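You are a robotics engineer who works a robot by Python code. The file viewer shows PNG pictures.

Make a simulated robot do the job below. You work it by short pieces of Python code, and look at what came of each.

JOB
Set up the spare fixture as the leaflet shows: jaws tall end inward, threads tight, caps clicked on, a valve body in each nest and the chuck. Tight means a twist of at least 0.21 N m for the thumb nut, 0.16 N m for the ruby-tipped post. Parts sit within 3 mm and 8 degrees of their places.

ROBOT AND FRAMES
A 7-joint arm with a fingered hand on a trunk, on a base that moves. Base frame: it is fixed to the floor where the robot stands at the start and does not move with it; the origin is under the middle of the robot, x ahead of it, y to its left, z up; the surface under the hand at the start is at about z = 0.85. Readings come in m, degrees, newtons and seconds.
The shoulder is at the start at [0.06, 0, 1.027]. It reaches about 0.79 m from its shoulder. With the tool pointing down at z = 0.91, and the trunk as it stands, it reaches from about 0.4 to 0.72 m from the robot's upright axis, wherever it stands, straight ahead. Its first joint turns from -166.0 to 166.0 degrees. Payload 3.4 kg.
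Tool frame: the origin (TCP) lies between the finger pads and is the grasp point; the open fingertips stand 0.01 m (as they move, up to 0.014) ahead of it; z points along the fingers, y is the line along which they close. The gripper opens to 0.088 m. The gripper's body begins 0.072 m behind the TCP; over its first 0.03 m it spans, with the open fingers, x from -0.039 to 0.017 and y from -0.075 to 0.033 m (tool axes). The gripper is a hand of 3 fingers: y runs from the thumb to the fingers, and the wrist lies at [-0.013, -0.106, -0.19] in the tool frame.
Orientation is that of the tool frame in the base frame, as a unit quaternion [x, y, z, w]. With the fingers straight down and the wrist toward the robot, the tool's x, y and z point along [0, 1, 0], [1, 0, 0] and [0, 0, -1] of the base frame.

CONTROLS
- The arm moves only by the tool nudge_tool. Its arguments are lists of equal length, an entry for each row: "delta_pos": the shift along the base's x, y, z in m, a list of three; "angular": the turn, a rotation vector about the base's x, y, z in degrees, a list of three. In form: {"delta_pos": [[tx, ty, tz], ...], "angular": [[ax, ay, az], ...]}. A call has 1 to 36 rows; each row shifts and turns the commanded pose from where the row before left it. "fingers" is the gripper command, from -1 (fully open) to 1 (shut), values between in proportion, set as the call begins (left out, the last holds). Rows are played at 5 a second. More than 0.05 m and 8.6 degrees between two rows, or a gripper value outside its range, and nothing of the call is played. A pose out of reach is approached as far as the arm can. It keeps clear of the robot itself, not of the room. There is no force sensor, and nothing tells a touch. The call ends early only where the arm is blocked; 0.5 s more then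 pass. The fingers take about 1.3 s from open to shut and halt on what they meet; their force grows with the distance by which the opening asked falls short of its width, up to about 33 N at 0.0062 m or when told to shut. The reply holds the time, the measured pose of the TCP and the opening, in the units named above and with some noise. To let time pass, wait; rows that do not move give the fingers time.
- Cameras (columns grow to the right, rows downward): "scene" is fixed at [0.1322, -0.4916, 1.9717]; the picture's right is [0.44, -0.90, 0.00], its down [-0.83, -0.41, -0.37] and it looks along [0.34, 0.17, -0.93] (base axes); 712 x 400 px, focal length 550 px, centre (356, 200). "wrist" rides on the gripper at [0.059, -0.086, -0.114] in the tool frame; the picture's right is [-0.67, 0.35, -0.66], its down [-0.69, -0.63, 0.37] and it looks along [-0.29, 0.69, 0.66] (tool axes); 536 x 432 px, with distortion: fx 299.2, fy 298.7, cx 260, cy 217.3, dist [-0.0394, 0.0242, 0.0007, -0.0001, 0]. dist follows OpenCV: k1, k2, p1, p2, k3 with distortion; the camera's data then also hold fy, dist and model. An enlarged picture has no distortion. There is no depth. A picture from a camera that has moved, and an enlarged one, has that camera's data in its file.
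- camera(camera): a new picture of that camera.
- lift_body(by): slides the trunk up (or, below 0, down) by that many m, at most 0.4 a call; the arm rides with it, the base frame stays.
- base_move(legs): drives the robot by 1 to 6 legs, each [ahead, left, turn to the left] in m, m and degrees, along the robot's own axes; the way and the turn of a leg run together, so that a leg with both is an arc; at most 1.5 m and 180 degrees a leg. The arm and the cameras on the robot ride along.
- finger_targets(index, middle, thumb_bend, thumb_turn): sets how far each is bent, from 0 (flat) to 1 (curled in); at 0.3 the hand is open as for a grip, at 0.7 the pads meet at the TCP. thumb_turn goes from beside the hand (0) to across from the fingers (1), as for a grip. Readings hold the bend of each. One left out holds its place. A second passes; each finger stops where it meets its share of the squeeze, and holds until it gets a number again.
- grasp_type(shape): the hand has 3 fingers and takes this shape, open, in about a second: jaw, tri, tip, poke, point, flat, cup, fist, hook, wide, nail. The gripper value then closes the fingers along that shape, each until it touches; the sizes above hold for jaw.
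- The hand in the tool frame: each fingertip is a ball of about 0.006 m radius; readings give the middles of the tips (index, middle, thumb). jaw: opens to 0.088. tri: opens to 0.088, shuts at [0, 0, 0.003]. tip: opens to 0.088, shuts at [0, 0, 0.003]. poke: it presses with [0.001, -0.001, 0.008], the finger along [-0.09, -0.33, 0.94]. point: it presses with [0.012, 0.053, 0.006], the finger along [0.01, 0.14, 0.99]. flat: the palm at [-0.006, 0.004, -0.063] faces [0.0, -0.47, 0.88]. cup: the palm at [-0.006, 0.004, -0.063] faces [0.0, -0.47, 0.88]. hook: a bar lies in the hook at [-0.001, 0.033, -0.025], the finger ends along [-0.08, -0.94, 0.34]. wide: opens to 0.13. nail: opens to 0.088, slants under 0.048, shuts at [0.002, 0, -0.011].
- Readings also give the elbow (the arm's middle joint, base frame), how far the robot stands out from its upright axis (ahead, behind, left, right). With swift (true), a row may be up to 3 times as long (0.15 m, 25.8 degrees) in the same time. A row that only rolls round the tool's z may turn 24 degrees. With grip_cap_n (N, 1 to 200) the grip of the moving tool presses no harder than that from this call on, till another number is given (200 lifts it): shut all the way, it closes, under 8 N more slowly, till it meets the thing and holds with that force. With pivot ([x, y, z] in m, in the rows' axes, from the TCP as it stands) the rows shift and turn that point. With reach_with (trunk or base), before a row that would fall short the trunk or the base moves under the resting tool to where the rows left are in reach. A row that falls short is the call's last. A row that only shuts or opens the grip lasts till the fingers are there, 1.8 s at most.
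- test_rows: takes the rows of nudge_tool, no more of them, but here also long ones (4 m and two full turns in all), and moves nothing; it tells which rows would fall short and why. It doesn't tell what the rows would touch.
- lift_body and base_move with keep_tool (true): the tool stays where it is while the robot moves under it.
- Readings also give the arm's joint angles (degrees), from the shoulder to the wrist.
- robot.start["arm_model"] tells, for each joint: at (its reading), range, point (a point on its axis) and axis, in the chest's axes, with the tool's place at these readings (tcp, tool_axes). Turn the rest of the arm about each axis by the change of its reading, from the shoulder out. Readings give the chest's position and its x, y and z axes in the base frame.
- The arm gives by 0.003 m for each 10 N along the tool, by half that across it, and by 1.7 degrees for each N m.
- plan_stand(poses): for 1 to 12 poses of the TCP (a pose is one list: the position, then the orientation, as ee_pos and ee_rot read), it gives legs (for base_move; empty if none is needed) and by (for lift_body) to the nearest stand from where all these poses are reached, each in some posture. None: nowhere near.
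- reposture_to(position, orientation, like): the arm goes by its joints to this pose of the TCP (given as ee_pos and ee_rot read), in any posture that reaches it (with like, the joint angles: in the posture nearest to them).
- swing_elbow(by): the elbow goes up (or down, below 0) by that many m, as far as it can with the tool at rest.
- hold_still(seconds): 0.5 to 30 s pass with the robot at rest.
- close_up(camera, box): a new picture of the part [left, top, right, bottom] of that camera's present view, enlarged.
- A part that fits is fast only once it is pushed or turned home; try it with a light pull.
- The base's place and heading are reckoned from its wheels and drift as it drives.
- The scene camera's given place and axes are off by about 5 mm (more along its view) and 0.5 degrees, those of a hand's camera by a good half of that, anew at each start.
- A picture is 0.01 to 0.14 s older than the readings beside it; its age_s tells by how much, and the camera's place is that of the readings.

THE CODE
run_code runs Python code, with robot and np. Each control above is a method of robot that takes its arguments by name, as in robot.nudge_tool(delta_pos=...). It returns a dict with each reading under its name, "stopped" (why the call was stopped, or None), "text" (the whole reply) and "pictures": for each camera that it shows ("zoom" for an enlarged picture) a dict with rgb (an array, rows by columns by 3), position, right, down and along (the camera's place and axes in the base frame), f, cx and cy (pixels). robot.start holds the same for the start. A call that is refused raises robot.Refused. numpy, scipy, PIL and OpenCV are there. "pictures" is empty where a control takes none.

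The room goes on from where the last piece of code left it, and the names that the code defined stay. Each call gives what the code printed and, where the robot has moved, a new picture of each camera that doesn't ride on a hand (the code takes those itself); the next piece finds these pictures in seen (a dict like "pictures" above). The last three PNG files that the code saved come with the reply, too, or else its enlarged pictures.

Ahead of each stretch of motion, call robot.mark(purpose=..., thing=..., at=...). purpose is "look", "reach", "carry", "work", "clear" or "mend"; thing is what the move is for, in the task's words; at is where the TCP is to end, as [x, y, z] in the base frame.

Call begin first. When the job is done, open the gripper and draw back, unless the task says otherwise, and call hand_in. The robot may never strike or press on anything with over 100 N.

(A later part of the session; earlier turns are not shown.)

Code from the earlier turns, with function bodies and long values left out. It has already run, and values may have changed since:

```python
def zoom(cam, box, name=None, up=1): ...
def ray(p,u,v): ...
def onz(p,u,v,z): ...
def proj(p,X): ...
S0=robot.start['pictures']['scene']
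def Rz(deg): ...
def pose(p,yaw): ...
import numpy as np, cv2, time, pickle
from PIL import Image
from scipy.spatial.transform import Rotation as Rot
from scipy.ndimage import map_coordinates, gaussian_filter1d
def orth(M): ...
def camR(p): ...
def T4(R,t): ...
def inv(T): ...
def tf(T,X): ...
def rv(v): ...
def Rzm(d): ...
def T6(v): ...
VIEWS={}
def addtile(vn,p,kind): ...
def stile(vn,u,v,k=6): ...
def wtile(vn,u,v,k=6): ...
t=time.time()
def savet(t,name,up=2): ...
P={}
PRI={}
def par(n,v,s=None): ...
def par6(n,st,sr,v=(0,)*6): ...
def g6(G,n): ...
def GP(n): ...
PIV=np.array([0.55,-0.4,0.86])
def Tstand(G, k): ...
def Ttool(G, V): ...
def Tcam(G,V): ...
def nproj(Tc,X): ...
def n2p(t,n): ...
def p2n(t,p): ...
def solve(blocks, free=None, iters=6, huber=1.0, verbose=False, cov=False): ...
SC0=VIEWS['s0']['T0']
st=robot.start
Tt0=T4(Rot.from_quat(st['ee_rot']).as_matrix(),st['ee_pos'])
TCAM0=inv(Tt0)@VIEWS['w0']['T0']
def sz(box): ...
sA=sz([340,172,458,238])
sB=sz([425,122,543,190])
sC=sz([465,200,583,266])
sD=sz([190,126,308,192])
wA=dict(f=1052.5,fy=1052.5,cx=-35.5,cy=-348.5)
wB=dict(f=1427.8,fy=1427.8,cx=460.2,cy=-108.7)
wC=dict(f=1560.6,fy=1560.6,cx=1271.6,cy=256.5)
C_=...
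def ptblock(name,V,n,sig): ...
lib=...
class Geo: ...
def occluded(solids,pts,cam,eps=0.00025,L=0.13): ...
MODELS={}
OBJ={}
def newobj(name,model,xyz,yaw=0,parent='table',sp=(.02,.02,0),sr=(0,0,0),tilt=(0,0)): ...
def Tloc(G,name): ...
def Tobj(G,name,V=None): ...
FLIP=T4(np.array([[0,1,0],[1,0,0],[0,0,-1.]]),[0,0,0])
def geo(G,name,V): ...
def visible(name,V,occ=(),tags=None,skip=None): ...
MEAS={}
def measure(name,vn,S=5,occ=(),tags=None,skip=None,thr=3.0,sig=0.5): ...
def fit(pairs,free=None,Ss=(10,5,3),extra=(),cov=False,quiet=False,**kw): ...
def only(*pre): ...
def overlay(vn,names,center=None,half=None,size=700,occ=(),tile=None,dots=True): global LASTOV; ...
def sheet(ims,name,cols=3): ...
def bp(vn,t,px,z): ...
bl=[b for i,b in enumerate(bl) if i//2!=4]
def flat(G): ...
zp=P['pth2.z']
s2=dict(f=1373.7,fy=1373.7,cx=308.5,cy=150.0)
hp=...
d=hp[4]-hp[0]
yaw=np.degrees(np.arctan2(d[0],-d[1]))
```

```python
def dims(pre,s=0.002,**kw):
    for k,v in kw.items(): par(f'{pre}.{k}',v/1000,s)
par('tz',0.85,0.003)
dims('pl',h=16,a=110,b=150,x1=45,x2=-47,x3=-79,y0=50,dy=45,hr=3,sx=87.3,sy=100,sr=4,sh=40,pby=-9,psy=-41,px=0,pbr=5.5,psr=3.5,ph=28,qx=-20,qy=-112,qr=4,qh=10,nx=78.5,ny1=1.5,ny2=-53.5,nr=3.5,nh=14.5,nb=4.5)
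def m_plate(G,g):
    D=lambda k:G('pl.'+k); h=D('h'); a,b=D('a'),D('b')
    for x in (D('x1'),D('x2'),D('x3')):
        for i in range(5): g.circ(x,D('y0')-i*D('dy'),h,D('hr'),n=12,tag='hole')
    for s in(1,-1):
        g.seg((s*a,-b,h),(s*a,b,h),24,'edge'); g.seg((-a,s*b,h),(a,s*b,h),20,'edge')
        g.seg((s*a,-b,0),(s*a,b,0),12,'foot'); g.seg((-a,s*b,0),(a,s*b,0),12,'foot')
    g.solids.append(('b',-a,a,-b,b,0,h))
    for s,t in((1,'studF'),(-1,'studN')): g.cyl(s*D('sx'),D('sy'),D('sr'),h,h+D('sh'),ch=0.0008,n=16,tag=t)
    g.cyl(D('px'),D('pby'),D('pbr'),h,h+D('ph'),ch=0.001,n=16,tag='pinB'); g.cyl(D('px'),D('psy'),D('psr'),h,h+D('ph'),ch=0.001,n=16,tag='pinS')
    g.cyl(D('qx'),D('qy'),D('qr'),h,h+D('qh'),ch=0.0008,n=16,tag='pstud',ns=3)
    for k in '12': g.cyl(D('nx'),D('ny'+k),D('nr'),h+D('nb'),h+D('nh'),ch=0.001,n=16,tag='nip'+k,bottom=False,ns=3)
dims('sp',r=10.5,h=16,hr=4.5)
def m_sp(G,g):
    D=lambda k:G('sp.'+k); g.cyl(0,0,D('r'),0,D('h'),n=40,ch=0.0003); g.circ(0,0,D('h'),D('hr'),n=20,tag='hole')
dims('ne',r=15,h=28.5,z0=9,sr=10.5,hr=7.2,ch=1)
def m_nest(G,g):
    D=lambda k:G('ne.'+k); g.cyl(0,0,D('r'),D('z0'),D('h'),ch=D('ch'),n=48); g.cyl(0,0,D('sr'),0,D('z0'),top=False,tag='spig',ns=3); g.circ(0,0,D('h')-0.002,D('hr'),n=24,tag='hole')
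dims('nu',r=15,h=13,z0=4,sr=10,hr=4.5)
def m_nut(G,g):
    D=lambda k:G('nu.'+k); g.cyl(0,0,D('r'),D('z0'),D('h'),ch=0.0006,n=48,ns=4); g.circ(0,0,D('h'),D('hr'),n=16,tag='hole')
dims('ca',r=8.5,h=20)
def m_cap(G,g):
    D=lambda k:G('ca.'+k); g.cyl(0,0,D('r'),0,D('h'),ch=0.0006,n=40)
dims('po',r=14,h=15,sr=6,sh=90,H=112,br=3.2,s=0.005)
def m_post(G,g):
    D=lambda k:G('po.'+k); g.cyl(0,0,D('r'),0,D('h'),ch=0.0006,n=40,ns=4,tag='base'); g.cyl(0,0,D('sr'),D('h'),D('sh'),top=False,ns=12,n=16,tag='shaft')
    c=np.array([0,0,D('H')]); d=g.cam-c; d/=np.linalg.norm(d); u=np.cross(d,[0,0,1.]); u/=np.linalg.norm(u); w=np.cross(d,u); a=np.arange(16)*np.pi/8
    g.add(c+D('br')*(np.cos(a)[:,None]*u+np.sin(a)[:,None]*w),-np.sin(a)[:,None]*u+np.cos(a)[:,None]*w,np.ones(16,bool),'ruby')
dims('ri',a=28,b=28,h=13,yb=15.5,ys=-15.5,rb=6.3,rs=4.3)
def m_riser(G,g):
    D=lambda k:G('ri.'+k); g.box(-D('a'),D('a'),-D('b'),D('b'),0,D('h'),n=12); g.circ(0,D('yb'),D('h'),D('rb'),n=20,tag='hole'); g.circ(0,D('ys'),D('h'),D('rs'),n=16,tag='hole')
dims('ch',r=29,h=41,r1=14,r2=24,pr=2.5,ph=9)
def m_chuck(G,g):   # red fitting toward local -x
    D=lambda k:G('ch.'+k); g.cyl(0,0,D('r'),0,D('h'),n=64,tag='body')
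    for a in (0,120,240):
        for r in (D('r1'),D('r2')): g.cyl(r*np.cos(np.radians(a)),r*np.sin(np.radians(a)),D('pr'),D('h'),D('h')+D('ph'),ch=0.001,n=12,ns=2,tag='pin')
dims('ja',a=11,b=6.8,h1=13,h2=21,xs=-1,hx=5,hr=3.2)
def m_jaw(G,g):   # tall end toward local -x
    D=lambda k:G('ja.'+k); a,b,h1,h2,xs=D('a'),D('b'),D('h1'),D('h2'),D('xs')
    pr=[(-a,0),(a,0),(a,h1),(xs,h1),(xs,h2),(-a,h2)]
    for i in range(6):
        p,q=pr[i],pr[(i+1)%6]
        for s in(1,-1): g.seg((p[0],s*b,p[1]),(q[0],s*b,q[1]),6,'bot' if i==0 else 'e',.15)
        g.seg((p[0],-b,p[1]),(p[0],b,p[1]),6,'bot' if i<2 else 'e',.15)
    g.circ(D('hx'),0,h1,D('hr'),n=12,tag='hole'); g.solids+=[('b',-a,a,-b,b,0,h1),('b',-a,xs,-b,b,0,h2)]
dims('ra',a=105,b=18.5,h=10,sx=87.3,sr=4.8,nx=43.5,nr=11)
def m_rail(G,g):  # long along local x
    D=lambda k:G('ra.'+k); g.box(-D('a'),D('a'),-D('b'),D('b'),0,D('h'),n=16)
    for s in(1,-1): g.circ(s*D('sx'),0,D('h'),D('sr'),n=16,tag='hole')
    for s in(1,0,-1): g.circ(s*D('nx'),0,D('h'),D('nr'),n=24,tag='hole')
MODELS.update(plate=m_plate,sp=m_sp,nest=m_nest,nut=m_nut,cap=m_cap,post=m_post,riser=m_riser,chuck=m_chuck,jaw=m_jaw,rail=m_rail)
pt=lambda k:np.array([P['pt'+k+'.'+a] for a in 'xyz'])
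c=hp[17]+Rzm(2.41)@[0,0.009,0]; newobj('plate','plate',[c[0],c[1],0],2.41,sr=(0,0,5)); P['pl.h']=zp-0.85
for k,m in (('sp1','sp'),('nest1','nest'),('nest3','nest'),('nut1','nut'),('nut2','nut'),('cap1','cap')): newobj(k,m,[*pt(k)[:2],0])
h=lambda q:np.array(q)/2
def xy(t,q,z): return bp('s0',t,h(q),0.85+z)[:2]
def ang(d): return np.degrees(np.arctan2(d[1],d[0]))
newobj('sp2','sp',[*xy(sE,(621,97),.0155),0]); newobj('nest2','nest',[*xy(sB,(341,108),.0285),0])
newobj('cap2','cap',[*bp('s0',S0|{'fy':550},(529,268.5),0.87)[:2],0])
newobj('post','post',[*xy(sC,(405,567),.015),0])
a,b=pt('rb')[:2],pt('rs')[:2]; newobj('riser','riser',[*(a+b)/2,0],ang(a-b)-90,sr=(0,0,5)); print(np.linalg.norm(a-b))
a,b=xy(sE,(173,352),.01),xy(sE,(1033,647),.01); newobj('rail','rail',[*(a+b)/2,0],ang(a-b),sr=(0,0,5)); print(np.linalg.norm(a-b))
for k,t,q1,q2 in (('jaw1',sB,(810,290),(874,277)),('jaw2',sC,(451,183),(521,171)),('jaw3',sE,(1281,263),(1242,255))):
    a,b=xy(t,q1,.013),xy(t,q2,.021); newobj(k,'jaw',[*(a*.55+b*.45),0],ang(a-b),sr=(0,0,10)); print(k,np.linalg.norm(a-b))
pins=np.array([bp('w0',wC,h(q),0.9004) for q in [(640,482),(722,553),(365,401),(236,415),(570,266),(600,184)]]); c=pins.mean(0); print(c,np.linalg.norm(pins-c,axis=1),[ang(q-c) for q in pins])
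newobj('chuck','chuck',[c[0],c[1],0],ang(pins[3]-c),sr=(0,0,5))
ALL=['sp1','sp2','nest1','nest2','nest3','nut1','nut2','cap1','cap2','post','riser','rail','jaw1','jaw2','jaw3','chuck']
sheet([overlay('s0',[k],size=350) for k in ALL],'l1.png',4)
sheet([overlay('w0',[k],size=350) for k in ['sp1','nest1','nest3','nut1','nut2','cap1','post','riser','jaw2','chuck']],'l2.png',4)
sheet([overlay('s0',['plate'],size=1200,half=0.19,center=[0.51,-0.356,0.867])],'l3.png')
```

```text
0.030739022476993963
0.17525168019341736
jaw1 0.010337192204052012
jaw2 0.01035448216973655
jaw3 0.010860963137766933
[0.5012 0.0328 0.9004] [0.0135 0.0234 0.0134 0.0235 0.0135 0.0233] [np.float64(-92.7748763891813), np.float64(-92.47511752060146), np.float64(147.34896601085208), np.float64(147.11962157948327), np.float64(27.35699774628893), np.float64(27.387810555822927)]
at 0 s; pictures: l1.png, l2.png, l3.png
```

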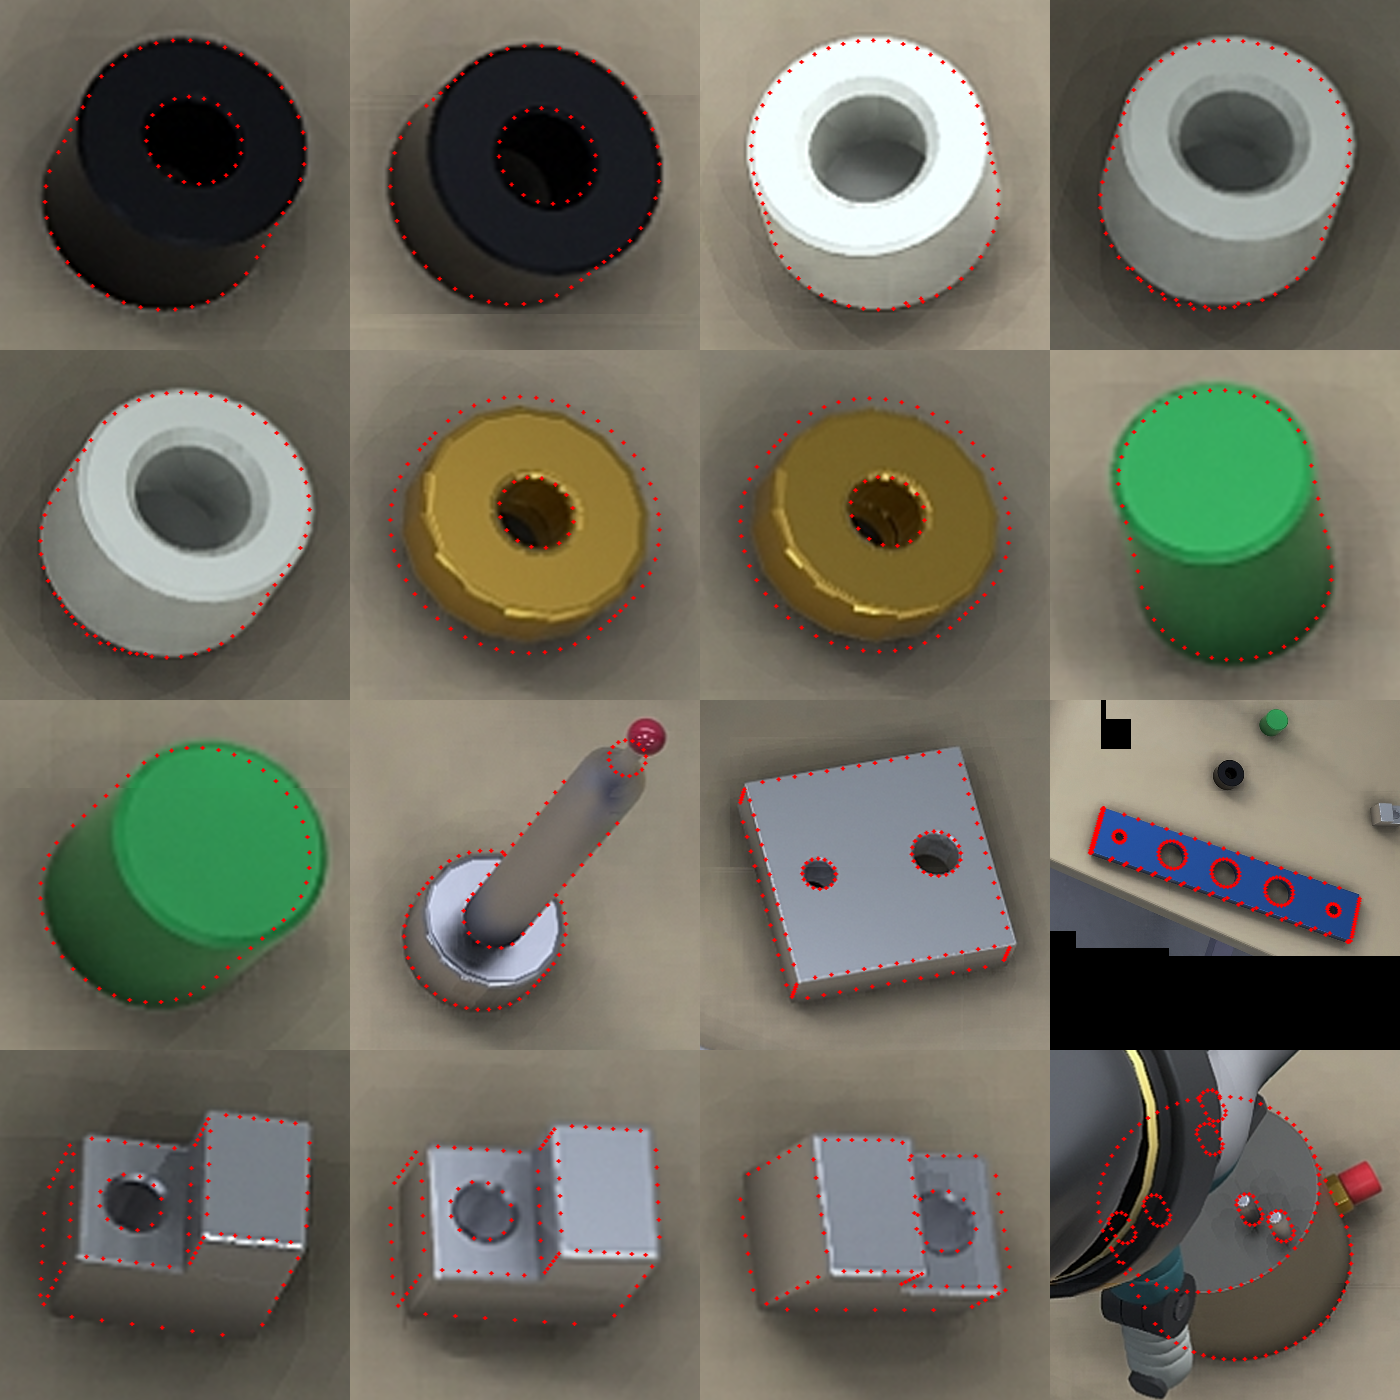

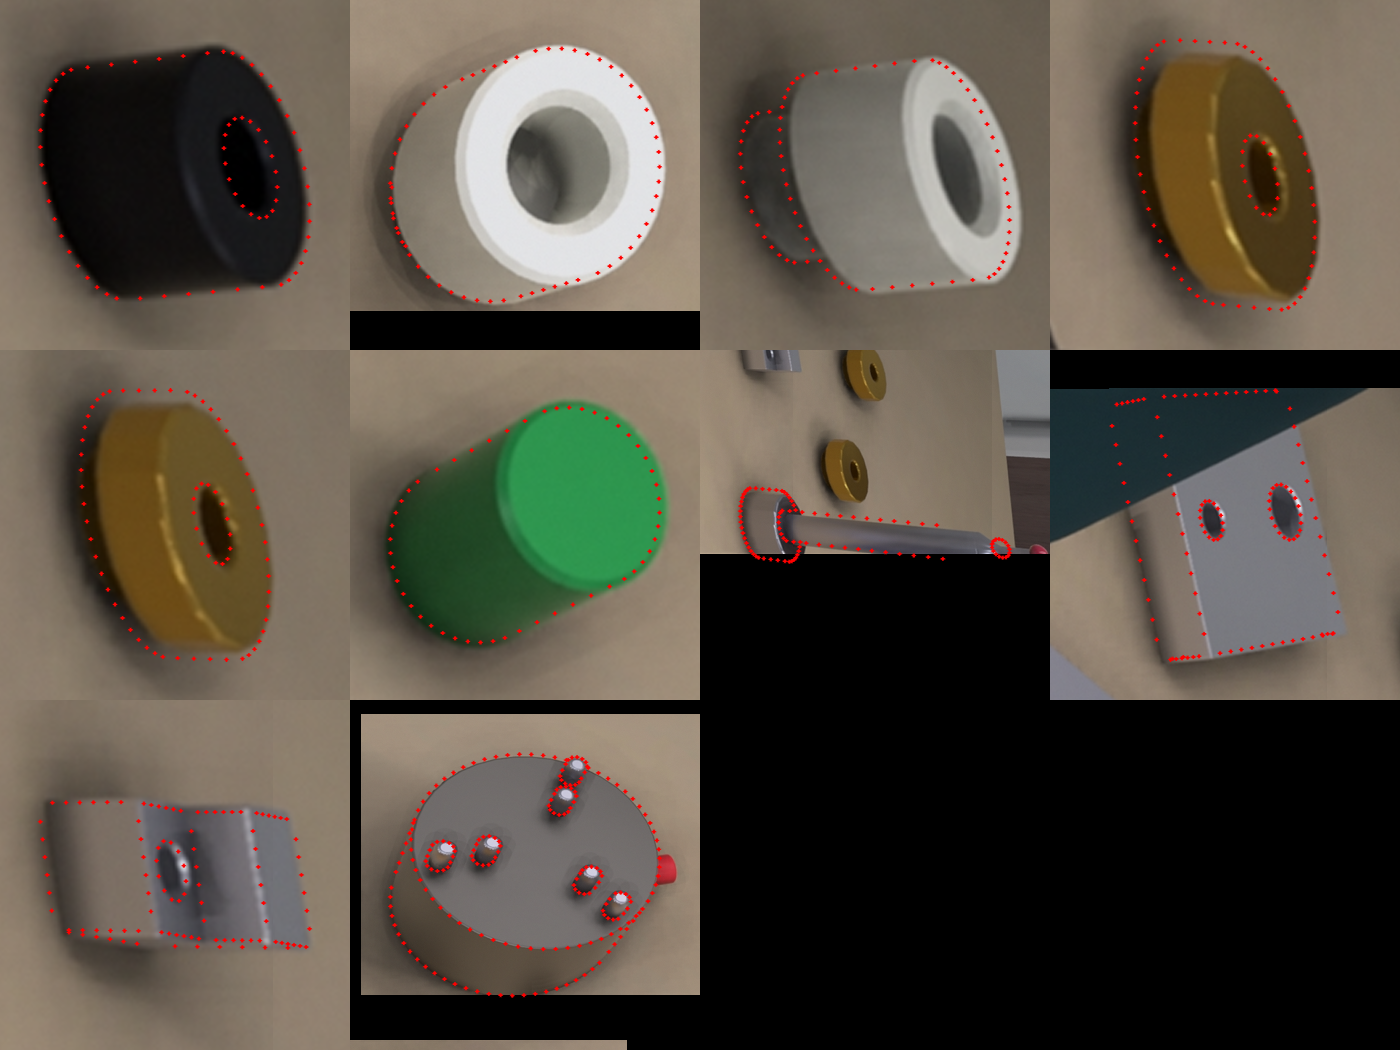

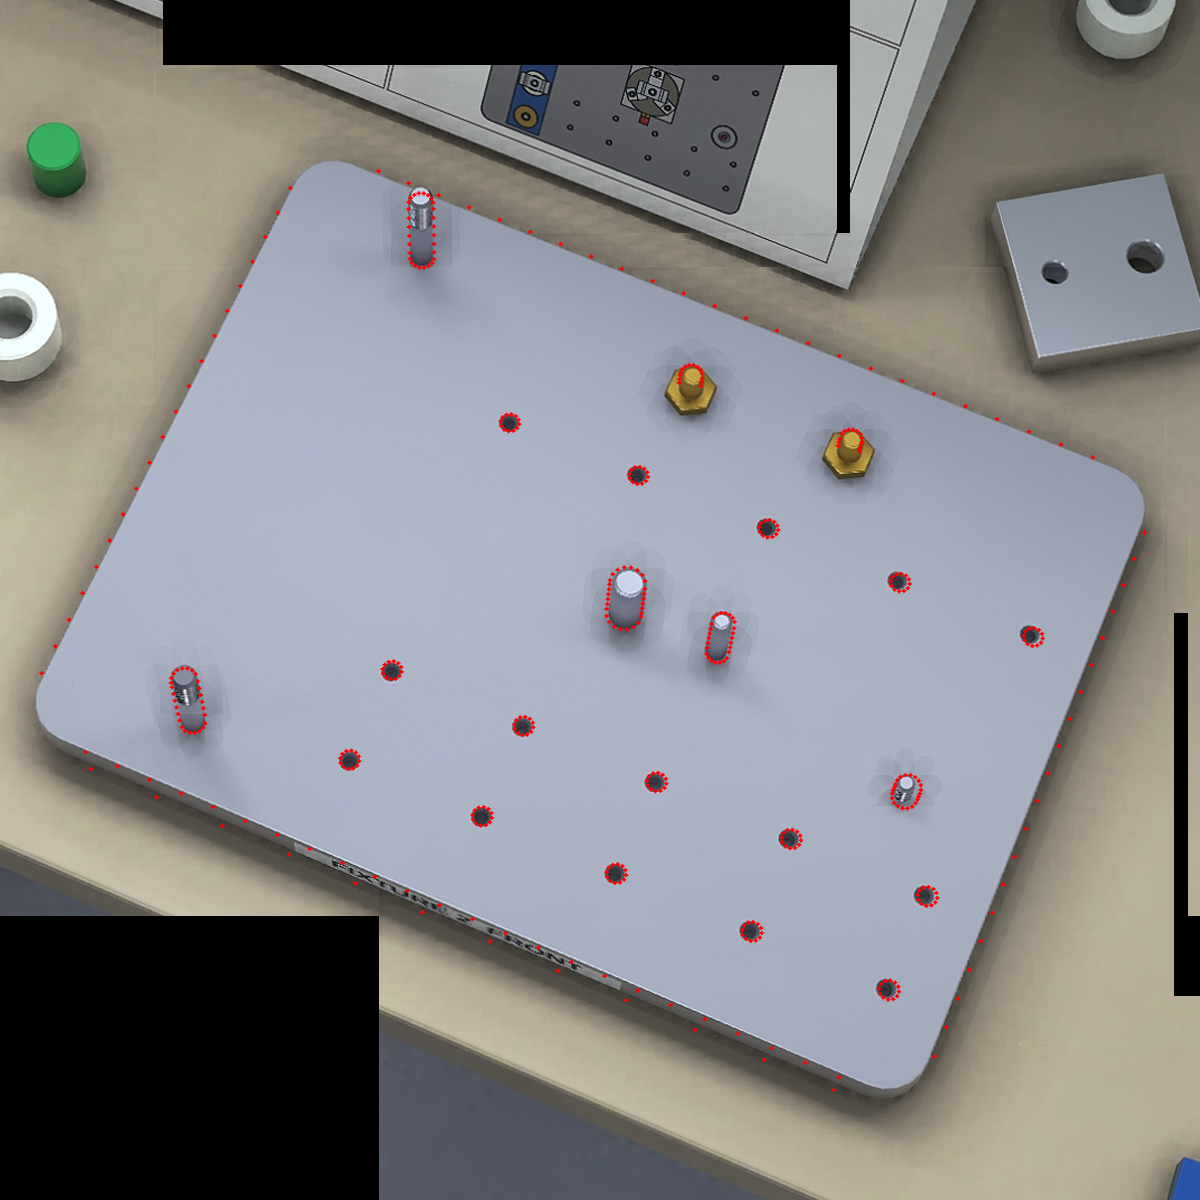

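```python
dims('po',r=13,h=15,sr=5.5,sh=105,H=129,br=3.0,s=0.005); dims('nu',r=13.5,h=13.5,z0=5,hr=4.5); P['ja.a']=.0105;P['pl.sh']=.042;P['pl.a']=.109;P['pl.b']=.149;P['pl.qr']=.003;P['pl.psr']=.003
SP=[(k,'s0') for k in ALL if k!='chuck']+[('plate','s0')]
WP=[(k,'w0') for k in ['sp1','nest1','nest3','nut1','nut2','cap1','jaw2','chuck','post']]+[('plate','w0',dict(tags=['hole','pin','nip'])),('riser','w0',dict(tags=['hole']))]
t=time.time()
fit(SP+WP,Ss=(6,4,3,2))
print(time.time()-t)
def showd(*pre):
    for p in pre: print(p,{k.split('.')[1]:round(v*1000,2) for k,v in P.items() if k.startswith(p+'.')})
showd('pl','sp','ne','nu','ca','po','ri','ch','ja','ra'); print(P['tz'],g6(GP,'S'),g6(GP,'H'))
for k in ALL+['plate']: print(k,g6(GP,k)[[0,1,5]])
sheet([overlay('s0',[k],size=350) for k in ALL],'l1.png',4)
sheet([overlay('w0',[k],size=350) for k in ['sp1','nest1','nest3','nut1','nut2','cap1','post','riser','jaw2','chuck']],'l2.png',4)
Tp=Tobj(GP,'plate')
sheet([overlay('s0',['plate'],size=400,half=0.025,center=tf(Tp,q)) for q in [(.087,.1,.035),(-.087,.1,.035),(0,-.025,.03),(.078,0,.02),(-.02,-.112,.02)]]+[overlay('w0',['plate'],size=400,half=0.03,center=tf(Tp,q)) for q in [(0,-.025,.03),(.078,-.025,.02),(-.087,.1,.035)]],'l3.png',4)
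```

```text
('sp1', 's0') n 69 / 70 med|r| 0.17 px inl 0.94
('sp2', 's0') n 71 / 71 med|r| 0.22 px inl 0.83
('nest1', 's0') n 59 / 59 med|r| 0.09 px inl 1.00
('nest2', 's0') n 66 / 66 med|r| 0.17 px inl 0.97
('nest3', 's0') n 66 / 66 med|r| 0.17 px inl 0.97
('nut1', 's0') n 70 / 71 med|r| 0.33 px inl 0.97
('nut2', 's0') n 71 / 71 med|r| 0.26 px inl 0.92
('cap1', 's0') n 50 / 50 med|r| 0.10 px inl 0.96
('cap2', 's0') n 51 / 51 med|r| 0.19 px inl 1.00
('post', 's0') n 89 / 89 med|r| 0.37 px inl 0.74
('riser', 's0') n 125 / 126 med|r| 0.30 px inl 0.77
('rail', 's0') n 221 / 224 med|r| 0.13 px inl 0.91
('jaw1', 's0') n 98 / 102 med|r| 0.29 px inl 0.90
('jaw2', 's0') n 100 / 102 med|r| 0.38 px inl 0.91
('jaw3', 's0') n 87 / 88 med|r| 0.28 px inl 0.89
('plate', 's0') n 432 / 439 med|r| 0.13 px inl 0.97
('sp1', 'w0') n 71 / 71 med|r| 0.30 px inl 0.92
('nest1', 'w0') n 59 / 59 med|r| 0.12 px inl 0.98
('nest3', 'w0') n 74 / 76 med|r| 0.30 px inl 0.97
('nut1', 'w0') n 70 / 71 med|r| 0.31 px inl 0.91
('nut2', 'w0') n 66 / 70 med|r| 0.25 px inl 0.92
('cap1', 'w0') n 51 / 51 med|r| 0.19 px inl 1.00
('jaw2', 'w0') n 101 / 103 med|r| 0.45 px inl 0.92
('chuck', 'w0') n 184 / 188 med|r| 0.32 px inl 0.84
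('post', 'w0') n 46 / 55 med|r| 0.47 px inl 0.72
('plate', 'w0') n 152 / 167 med|r| 0.21 px inl 0.91
('riser', 'w0') n 36 / 36 med|r| 0.38 px inl 0.94
13.178725957870483
pl {'h': np.float64(17.62), 'a': np.float64(109.14), 'b': np.float64(149.03), 'x1': np.float64(45.02), 'x2': np.float64(-47.59), 'x3': np.float64(-79.44), 'y0': np.float64(49.94), 'dy': np.float64(44.82), 'hr': np.float64(3.0), 'sx': np.float64(87.44), 'sy': np.float64(99.8), 'sr': np.float64(3.77), 'sh': np.float64(44.17), 'pby': np.float64(-9.83), 'psy': np.float64(-40.7), 'px': np.float64(0.11), 'pbr': np.float64(5.41), 'psr': np.float64(3.39), 'ph': np.float64(27.86), 'qx': np.float64(-19.67), 'qy': np.float64(-111.42), 'qr': np.float64(2.96), 'qh': np.float64(8.74), 'nx': np.float64(77.87), 'ny1': np.float64(0.15), 'ny2': np.float64(-54.5), 'nr': np.float64(3.91), 'nh': np.float64(13.54), 'nb': np.float64(4.5)}
sp {'r': np.float64(10.85), 'h': np.float64(15.08), 'hr': np.float64(4.48)}
ne {'r': np.float64(15.37), 'h': np.float64(28.99), 'z0': np.float64(10.8), 'sr': np.float64(9.75), 'hr': np.float64(7.2), 'ch': np.float64(0.51)}
nu {'r': np.float64(13.64), 'h': np.float64(13.8), 'z0': np.float64(5.04), 'sr': 10.0, 'hr': np.float64(4.71)}
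ca {'r': np.float64(8.87), 'h': np.float64(21.09)}
po {'r': np.float64(13.38), 'h': np.float64(16.75), 'sr': np.float64(5.88), 'sh': np.float64(104.93), 'H': np.float64(127.25), 'br': np.float64(3.29)}
ri {'a': np.float64(28.66), 'b': np.float64(28.66), 'h': np.float64(12.97), 'yb': np.float64(14.77), 'ys': np.float64(-16.13), 'rb': np.float64(5.84), 'rs': np.float64(3.81)}
ch {'r': np.float64(28.62), 'h': np.float64(41.84), 'r1': np.float64(13.44), 'r2': np.float64(23.4), 'pr': np.float64(2.45), 'ph': np.float64(8.6)}
ja {'a': np.float64(10.42), 'b': np.float64(7.32), 'h1': np.float64(12.76), 'h2': np.float64(20.67), 'xs': np.float64(-0.23), 'hx': np.float64(5.1), 'hr': np.float64(3.29)}
ra {'a': np.float64(104.48), 'b': np.float64(18.74), 'h': np.float64(11.86), 'sx': np.float64(87.71), 'sr': np.float64(5.04), 'nx': np.float64(43.85), 'nr': np.float64(10.82)}
0.8497757181464681 [-0.0004 -0.0027  0.0009 -0.07    0.4194 -0.1396] [-0.0004  0.0012 -0.0007  0.1219 -0.1112  0.2735]
sp1 [ 0.7121 -0.5443  0.    ]
sp2 [ 0.5015 -0.6713  0.    ]
nest1 [ 0.5095 -0.1451  0.    ]
nest2 [ 0.7807 -0.4244  0.    ]
nest3 [ 0.7611 -0.6121  0.    ]
nut1 [ 0.6293 -0.6799  0.    ]
nut2 [ 0.6897 -0.6998  0.    ]
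cap1 [ 0.5729 -0.126   0.    ]
cap2 [ 0.5587 -0.6894  0.    ]
post [ 0.5749 -0.6158  0.    ]
riser [   0.6916   -0.454  -142.8916]
rail [ 0.4243 -0.6961 97.1207]
jaw1 [  0.7951  -0.5246 107.883 ]
jaw2 [  0.6499  -0.6031 113.5177]
jaw3 [  0.5272  -0.7988 -65.5238]
chuck [  0.5007   0.0318 147.3534]
plate [ 0.5093 -0.3562  2.5692]
at 0 s; pictures: l1.png, l2.png, l3.png
```

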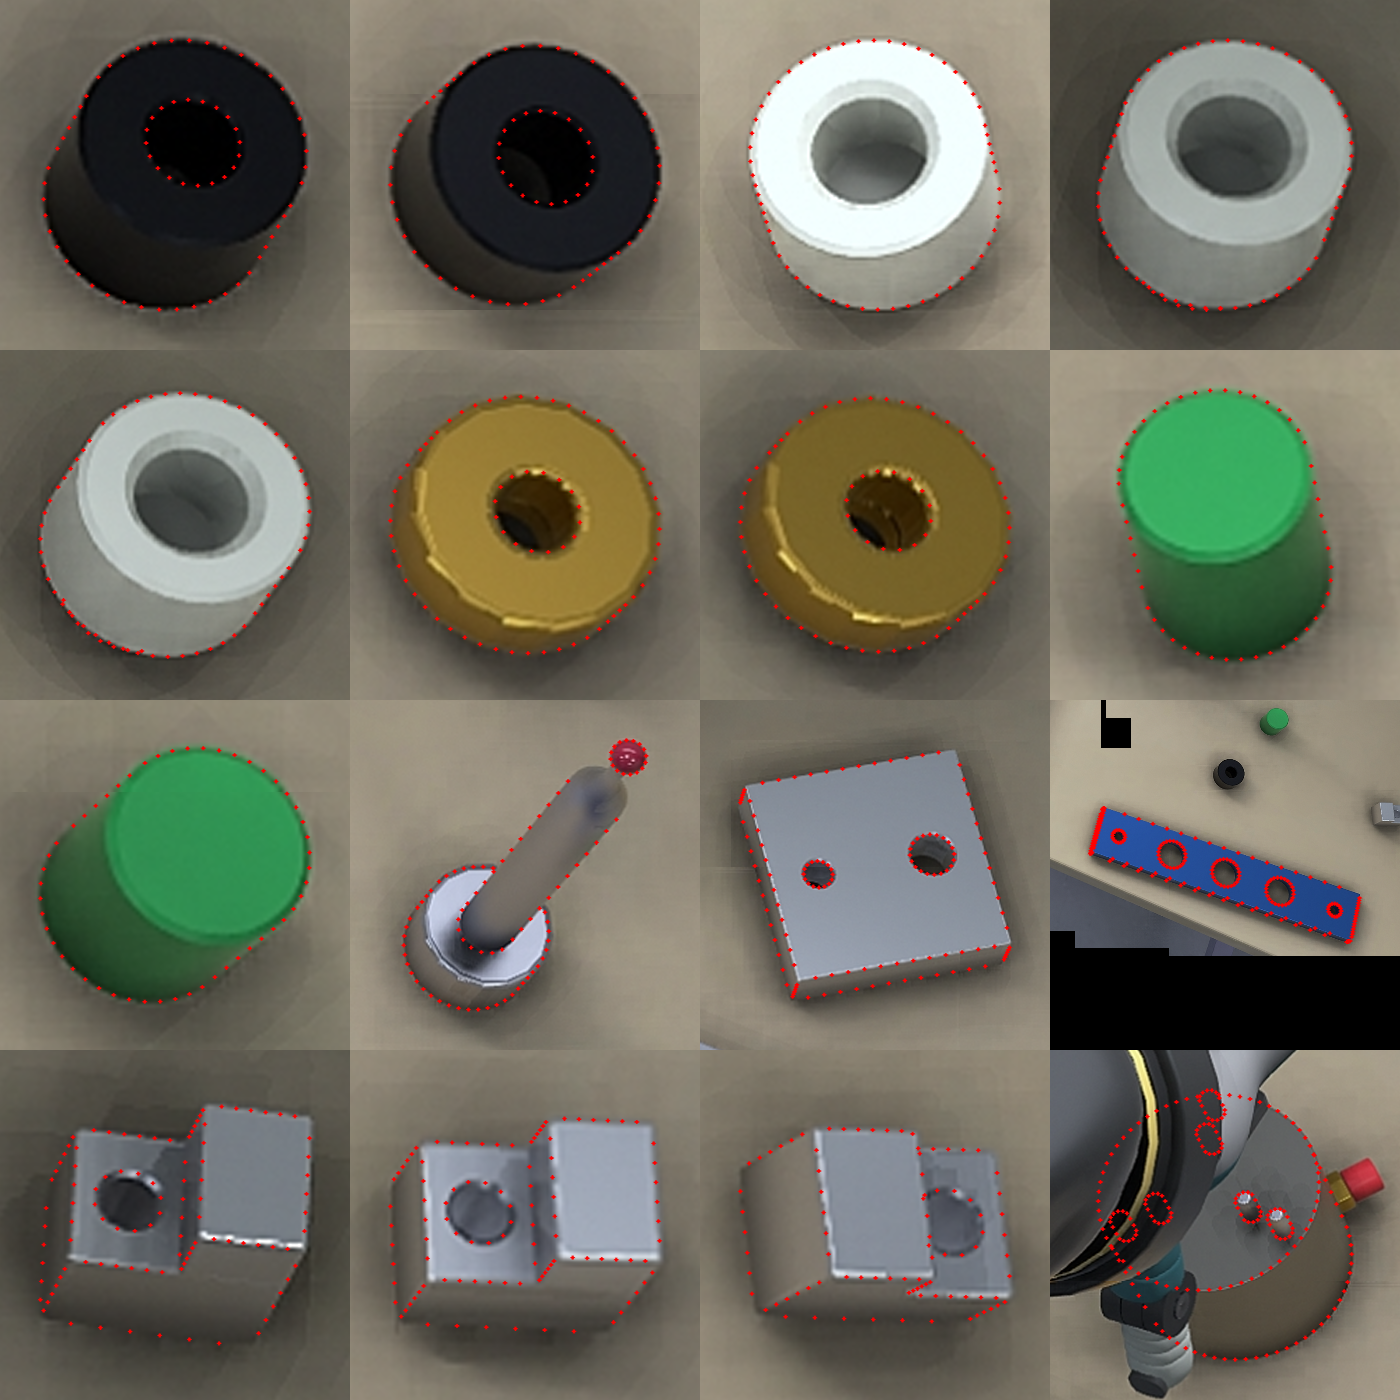

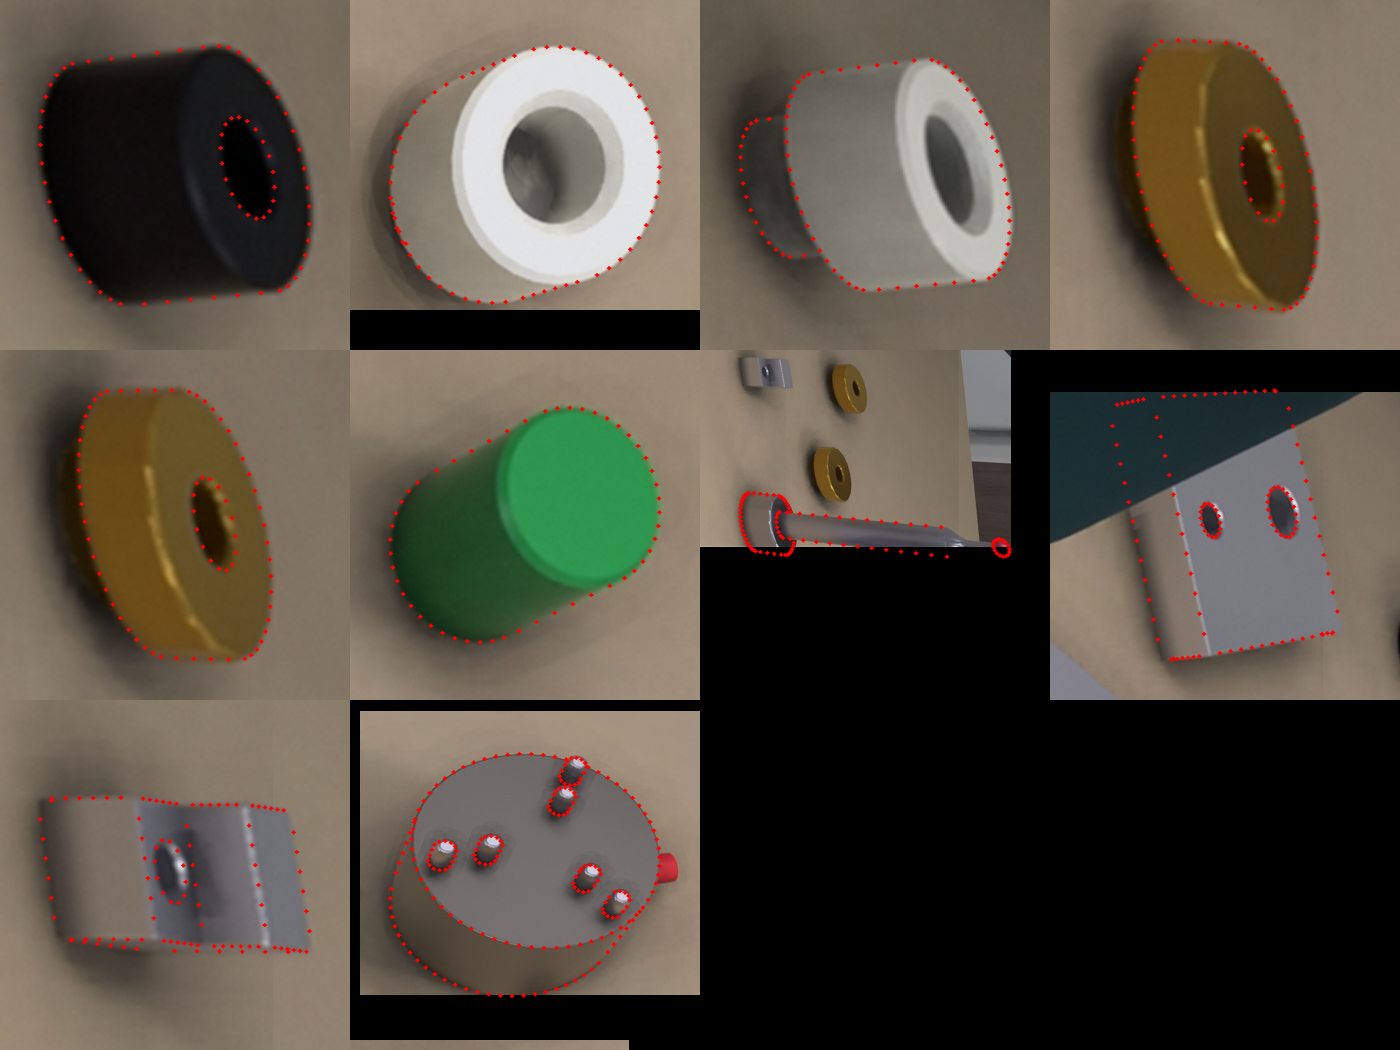

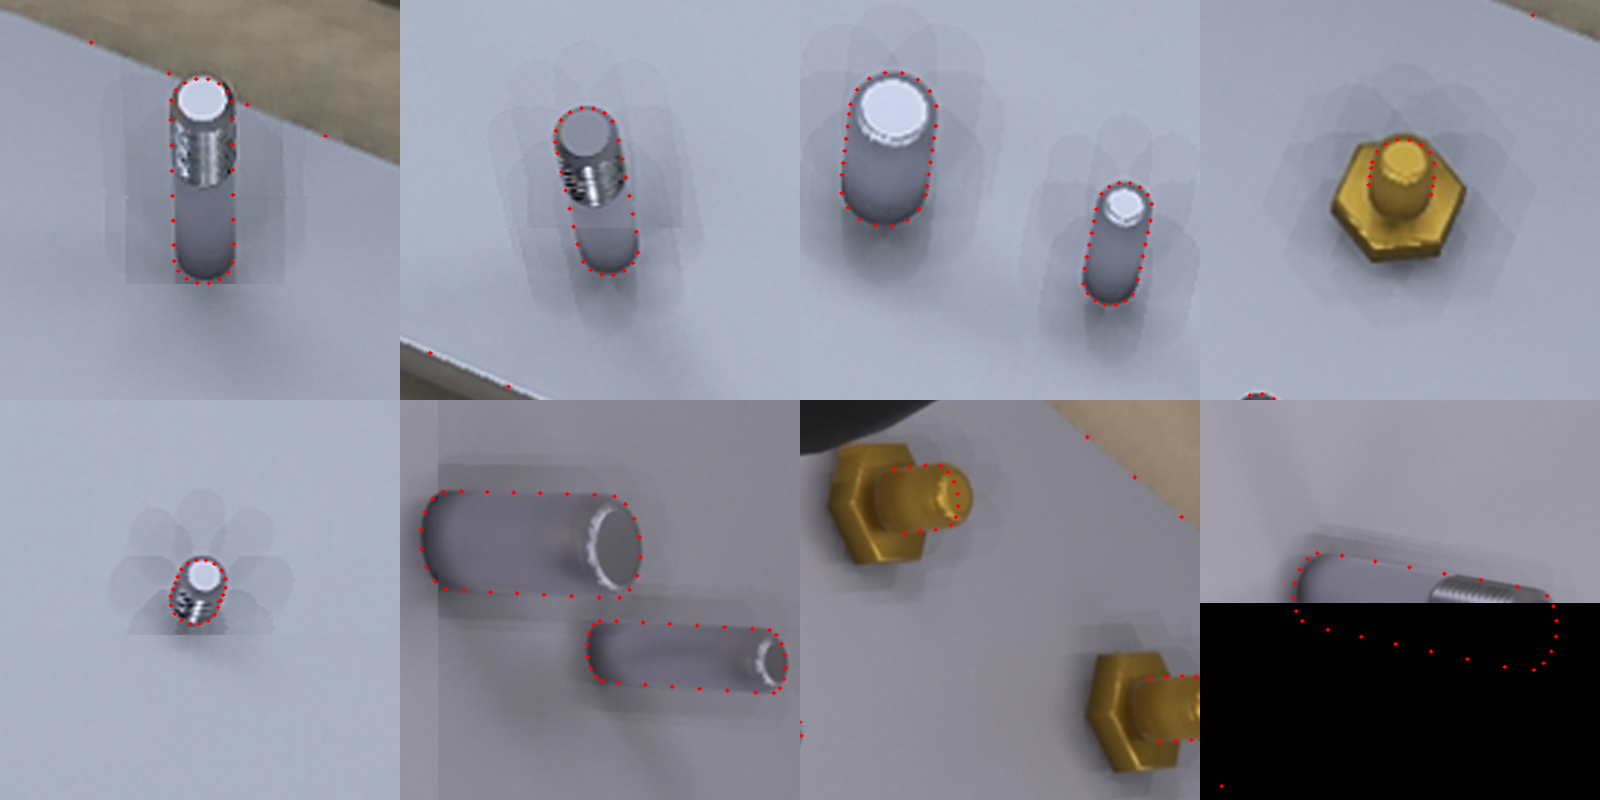

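```python
AM=robot.start['arm_model']; q0=np.array(AM['at']); QR=np.array(AM['range']); AP=np.array(AM['point']); AA=np.array(AM['axis']); AA/=np.linalg.norm(AA,axis=1)[:,None]
TT0=T4(orth(np.array(AM['tool_axes']).T),AM['tcp'])
def fk(q,jac=False):
    T=np.eye(4); ax=[];pp=[]
    for i in range(7):
        ax.append(T[:3,:3]@AA[i]); pp.append(tf(T,AP[i]))
        R=rv(AA[i]*np.radians(q[i]-q0[i])); T=T@T4(R,AP[i]-R@AP[i])
    T=T@TT0
    if not jac: return T
    ax=np.array(ax); pp=np.array(pp)
    return T,np.r_[np.cross(ax,T[:3,3]-pp).T,ax.T],pp
def ik(Tg,q,iters=60):
    q=np.array(q,float)
    for it in range(iters):
        T,J,pp=fk(q,True); e=np.r_[Tg[:3,3]-T[:3,3],cv2.Rodrigues(Tg[:3,:3]@T[:3,:3].T)[0].ravel()*0.2]; J=J*np.r_[1,1,1,.2,.2,.2][:,None]
        if np.linalg.norm(e)<2e-4 and it>3: break
        Ji=J.T@np.linalg.inv(J@J.T+1e-4*np.eye(6)); u=(q-QR.mean(1))/(np.diff(QR,axis=1).ravel()/2)
        dq=Ji@e+(np.eye(7)-Ji@J)@(-0.15*u**7-0.02*np.radians(q-q0)*[0,0,1,0,0,0,0])*(it<iters-15)
        dq*=min(1,0.3/np.abs(dq).max()); q=np.clip(q+np.degrees(dq),QR[:,0],QR[:,1])
    return q,np.linalg.norm(e)
RD=FLIP[:3,:3]
def Tgoal(p,yaw): return T4(Rzm(yaw)@RD,p)
def Tchest(bx,by,hd,z=1.027): return T4(Rzm(hd),[bx,by,z])
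def yawrange(stand,p):
    Ti=inv(Tchest(*stand)); b=np.degrees(np.arctan2(p[1]-stand[1],p[0]-stand[0])); ok=[]
    qq=q0.copy(); qq[0]-=b-stand[2]
    for sg in(1,-1):
        q=qq
        for d in range(0,181,10):
            y=round(b/10)*10+sg*d; q2,e=ik(Ti@Tgoal(p,y),q)
            if e<1e-3: ok.append(y); q=q2
            elif ok and d>0 and (y-sg*10) in ok: break
    return (min(ok),max(ok),len(set(ok))*10-10) if ok else None
pts=dict(studF=[.592,-.253,.91],studN=[.417,-.26,.91],pins=[.51,-.381,.88],chuckpl=[.51,-.381,.93],pstud=[.495,-.468,.88],jaw1=[.795,-.525,.865],nest3=[.761,-.612,.875],riser=[.69,-.454,.865],rail=[.424,-.696,.865],jaw3=[.527,-.8,.865],chuck=[.5,.032,.88],v1=[.4,.135,.9],post=[.575,-.616,.87])
t=time.time()
for stand in [(0.13,-0.35,0,1.027),(0.13,-0.35,0,1.11),(0.13,-0.45,0,1.027)]:
    print(stand,{k:yawrange(stand,p) for k,p in pts.items()},time.time()-t)
sS=dict(f=550,fy=550,cx=356,cy=200); s1=dict(f=1221.1,fy=1221.1,cx=369.3,cy=444.4)
a=bp('s0',s1,(124,244),.85); b=bp('s0',s1,(490,387),.85); print(a,b)
for z in (1.05,1.1,1.15): c=bp('s0',s1,(584,116),z); print(z,c,(c-b)@(a-b)/np.linalg.norm(a-b))
print([bp('s0',sS,q,.85) for q in [(655,184),(445,107),(228,28),(604,393)]])
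```

```text
(0.13, -0.35, 0, 1.027) {'studF': (-170, 190, 360), 'studN': (-160, 200, 230), 'pins': (-180, 180, 310), 'chuckpl': (-180, 180, 360), 'pstud': (-200, 160, 320), 'jaw1': (-70, 30, 100), 'nest3': (-80, 20, 100), 'riser': (-140, 100, 240), 'rail': (-230, 130, 360), 'jaw3': (-150, 30, 180), 'chuck': (-90, 180, 270), 'v1': (-40, 160, 200), 'post': (-190, 120, 310)} 3.027148723602295
(0.13, -0.35, 0, 1.11) {'studF': (-170, 190, 360), 'studN': (-160, 200, 220), 'pins': (-180, 180, 310), 'chuckpl': (-180, 180, 300), 'pstud': (-200, 160, 320), 'jaw1': (-70, 30, 100), 'nest3': (-80, 20, 100), 'riser': (-140, 100, 240), 'rail': (-230, 130, 360), 'jaw3': (-150, 30, 180), 'chuck': (-90, 180, 270), 'v1': (-50, 170, 220), 'post': (-200, 130, 330)} 6.183865547180176
(0.13, -0.45, 0, 1.027) {'studF': (-140, 190, 330), 'studN': (-150, 210, 280), 'pins': (-170, 190, 320), 'chuckpl': (-170, 190, 360), 'pstud': (-180, 180, 290), 'jaw1': (-80, 50, 130), 'nest3': (-90, 50, 140), 'riser': (-130, 120, 250), 'rail': (-220, 140, 360), 'jaw3': (-190, 90, 280), 'chuck': (-30, 130, 160), 'v1': (10, 120, 110), 'post': (-200, 160, 360)} 8.61585259437561
[0.6331 0.0355 0.85  ] [ 0.6538 -0.3797  0.85  ]
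1.05 [ 0.8482 -0.3651  1.05  ] 0.004946652269847181
1.1 [ 0.8095 -0.3719  1.1   ] 0.00010582123753121571
1.15 [ 0.7708 -0.3786  1.15  ] -0.004735009794784766
[array([ 0.8754, -0.8797,  0.85  ]), array([ 0.8495, -0.3818,  0.85  ]), array([0.8181, 0.1953, 0.85  ]), array([ 0.396 , -0.9053,  0.85  ])]
at 0 s; pictures: none, as the robot has not moved
```

```python
_,_,pp=fk(q0,True); wr=tf(TT0,[-0.013,-0.106,-0.19]); print(pp,wr)
for q4 in (2,20,30,45,130,140,147):
    q=q0.copy(); q[3]=q4; T=fk(q); print(q4,np.linalg.norm(tf(T,[-0.013,-0.106,-0.19])-AP[1]))
def wd(stand,p,yaw):
    w=tf(Tgoal(p,yaw),[-0.013,-0.106,-0.19]); return np.linalg.norm(w-np.array([stand[0]+0.06,stand[1],stand[3]]))
for stand in [(0.13,-0.35,0,1.027),(0.12,-0.42,0,1.027),(0.11,-0.42,0,1.027),(0.12,-0.45,0,1.027),(0.12,-0.42,0,0.95)]:
    print(stand)
    for k,ys in dict(studN=range(-150,151,30),pins=[-90,-30,0,30,90],pstud=[-90,-30,0,30,90],jaw1=[18],nest3=[-40,0,20],riser=[-143,-53],chuck=[60,90],v1=[0,30,90],jaw3=[24],rail=[7]).items():
        print('  ',k,[(y,round(wd(stand,pts[k],y),3)) for y in ys])
```

```text
[[ 0.0605 -0.0004 -0.1532]
 [ 0.0606 -0.0004  0.0003]
 [ 0.0434  0.0024  0.0765]
 [ 0.0351 -0.0014  0.2617]
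 [ 0.1318 -0.0326  0.2885]
 [ 0.333  -0.0952  0.2729]
 [ 0.3751 -0.0952  0.217 ]] [ 0.3329 -0.0955  0.2731]
2 0.5721331472726195
20 0.5743414329851818
30 0.5694930127534951
45 0.5541785084247607
130 0.3069844891611835
140 0.26411324610538933
147 0.23308401332474188
(0.13, -0.35, 0, 1.027)
   studN [(-150, np.float64(0.356)), (-120, np.float64(0.336)), (-90, np.float64(0.299)), (-60, np.float64(0.25)), (-30, np.float64(0.198)), (0, np.float64(0.161)), (30, np.float64(0.161)), (60, np.float64(0.199)), (90, np.float64(0.251)), (120, np.float64(0.3)), (150, np.float64(0.337))]
   pins [(-90, np.float64(0.319)), (-30, np.float64(0.226)), (0, np.float64(0.223)), (30, np.float64(0.257)), (90, np.float64(0.363))]
   pstud [(-90, np.float64(0.295)), (-30, np.float64(0.224)), (0, np.float64(0.242)), (30, np.float64(0.289)), (90, np.float64(0.391))]
   jaw1 [(18, np.float64(0.555))]
   nest3 [(-40, np.float64(0.524)), (0, np.float64(0.542)), (20, np.float64(0.569))]
   riser [(-143, np.float64(0.578)), (-53, np.float64(0.428))]
   chuck [(60, np.float64(0.393)), (90, np.float64(0.427))]
   v1 [(0, np.float64(0.487)), (30, np.float64(0.443)), (90, np.float64(0.444))]
   jaw3 [(24, np.float64(0.562))]
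   rail [(7, np.float64(0.395))]
(0.12, -0.42, 0, 1.027)
   studN [(-150, np.float64(0.399)), (-120, np.float64(0.387)), (-90, np.float64(0.355)), (-60, np.float64(0.309)), (-30, np.float64(0.255)), (0, np.float64(0.21)), (30, np.float64(0.194)), (60, np.float64(0.217)), (90, np.float64(0.266)), (120, np.float64(0.319)), (150, np.float64(0.363))]
   pins [(-90, np.float64(0.351)), (-30, np.float64(0.249)), (0, np.float64(0.23)), (30, np.float64(0.25)), (90, np.float64(0.352))]
   pstud [(-90, np.float64(0.311)), (-30, np.float64(0.221)), (0, np.float64(0.222)), (30, np.float64(0.259)), (90, np.float64(0.365))]
   jaw1 [(18, np.float64(0.54))]
   nest3 [(-40, np.float64(0.511)), (0, np.float64(0.519)), (20, np.float64(0.543))]
   riser [(-143, np.float64(0.589)), (-53, np.float64(0.439))]
   chuck [(60, np.float64(0.452)), (90, np.float64(0.482))]
   v1 [(0, np.float64(0.557)), (30, np.float64(0.513)), (90, np.float64(0.51))]
   jaw3 [(24, np.float64(0.505))]
   rail [(7, np.float64(0.334))]
(0.11, -0.42, 0, 1.027)
   studN [(-150, np.float64(0.407)), (-120, np.float64(0.394)), (-90, np.float64(0.362)), (-60, np.float64(0.314)), (-30, np.float64(0.261)), (0, np.float64(0.216)), (30, np.float64(0.202)), (60, np.float64(0.226)), (90, np.float64(0.275)), (120, np.float64(0.328)), (150, np.float64(0.372))]
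   pins [(-90, np.float64(0.36)), (-30, np.float64(0.258)), (0, np.float64(0.239)), (30, np.float64(0.26)), (90, np.float64(0.362))]
   pstud [(-90, np.float64(0.32)), (-30, np.float64(0.231)), (0, np.float64(0.231)), (30, np.float64(0.268)), (90, np.float64(0.374))]
   jaw1 [(18, np.float64(0.55))]
   nest3 [(-40, np.float64(0.52)), (0, np.float64(0.528)), (20, np.float64(0.552))]
   riser [(-143, np.float64(0.599)), (-53, np.float64(0.449))]
   chuck [(60, np.float64(0.458)), (90, np.float64(0.489))]
   v1 [(0, np.float64(0.56)), (30, np.float64(0.515)), (90, np.float64(0.514))]
   jaw3 [(24, np.float64(0.51))]
   rail [(7, np.float64(0.338))]
(0.12, -0.45, 0, 1.027)
   studN [(-150, np.float64(0.417)), (-120, np.float64(0.408)), (-90, np.float64(0.378)), (-60, np.float64(0.333)), (-30, np.float64(0.28)), (0, np.float64(0.232)), (30, np.float64(0.21)), (60, np.float64(0.228)), (90, np.float64(0.274)), (120, np.float64(0.327)), (150, np.float64(0.374))]
   pins [(-90, np.float64(0.365)), (-30, np.float64(0.26)), (0, np.float64(0.235)), (30, np.float64(0.248)), (90, np.float64(0.348))]
   pstud [(-90, np.float64(0.317)), (-30, np.float64(0.222)), (0, np.float64(0.216)), (30, np.float64(0.248)), (90, np.float64(0.353))]
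   jaw1 [(18, np.float64(0.533))]
   nest3 [(-40, np.float64(0.504)), (0, np.float64(0.508)), (20, np.float64(0.531))]
   riser [(-143, np.float64(0.592)), (-53, np.float64(0.443))]
   chuck [(60, np.float64(0.476)), (90, np.float64(0.504))]
   v1 [(0, np.float64(0.587)), (30, np.float64(0.542)), (90, np.float64(0.536))]
   jaw3 [(24, np.float64(0.48))]
   rail [(7, np.float64(0.307))]
(0.12, -0.42, 0, 0.95)
   studN [(-150, np.float64(0.42)), (-120, np.float64(0.409)), (-90, np.float64(0.379)), (-60, np.float64(0.335)), (-30, np.float64(0.287)), (0, np.float64(0.248)), (30, np.float64(0.234)), (60, np.float64(0.254)), (90, np.float64(0.297)), (120, np.float64(0.345)), (150, np.float64(0.386))]
   pins [(-90, np.float64(0.369)), (-30, np.float64(0.273)), (0, np.float64(0.255)), (30, np.float64(0.274)), (90, np.float64(0.37))]
   pstud [(-90, np.float64(0.33)), (-30, np.float64(0.248)), (0, np.float64(0.249)), (30, np.float64(0.282)), (90, np.float64(0.382))]
   jaw1 [(18, np.float64(0.55))]
   nest3 [(-40, np.float64(0.522)), (0, np.float64(0.53)), (20, np.float64(0.554))]
   riser [(-143, np.float64(0.598)), (-53, np.float64(0.45))]
   chuck [(60, np.float64(0.466)), (90, np.float64(0.495))]
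   v1 [(0, np.float64(0.571)), (30, np.float64(0.528)), (90, np.float64(0.525))]
   jaw3 [(24, np.float64(0.515))]
   rail [(7, np.float64(0.349))]
at 0 s; pictures: none, as the robot has not moved
```

```python
robot.mark(purpose='reach',thing='first black spacer',at=[0.712,-0.544,0.864])
r=robot.base_move(legs=[[0.12,-0.43,0]]); print(r['text']); LAST=r
w=robot.camera(camera='wrist')['pictures']['wrist']; Image.fromarray(w['rgb']).resize((1072,864),Image.LANCZOS).save('w.png')
Tt=T4(Rot.from_quat(r['ee_rot']).as_matrix(),r['ee_pos']); print(inv(Tt)@T4(camR(w),w['position']))
```

```text
time_s: 2.8
ee_pos: [0.5563, -0.5104, 1.109]
ee_rot: [0.706, 0.708, 0.0, 0.001]
opening: 0.0876
shape: jaw
bend: [0.3, 0.3, 0.3, 0.97]
fingertips: [[0.005, 0.0488, 0.0017], [-0.009, 0.0496, 0.003], [-0.0004, -0.0504, 0.001]]
joint angles: [9.3, -13.0, -8.4, 107.0, 11.5, 50.8, -22.6]
elbow: [0.1526, -0.4313, 1.2916]
trunk travel left (down, up): [-0.5, 0.09]
robot x, y, heading: [0.1175, -0.4319, 0.2]
stands out: [0.501, 0.255, 0.268, 0.268]
chest position: [0.118, -0.4297, 1.0264]
chest axes: [[1.0, 0.0029, 0.0007], [-0.0029, 1.0, -0.0007], [-0.0007, 0.0007, 1.0]]
[[-0.6705 -0.685  -0.285   0.0583]
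 [ 0.3485 -0.6299  0.6941 -0.0866]
 [-0.655   0.3661  0.661  -0.1145]
 [ 0.      0.      0.      1.    ]]
at 3 s; pictures: scene, w.png
```

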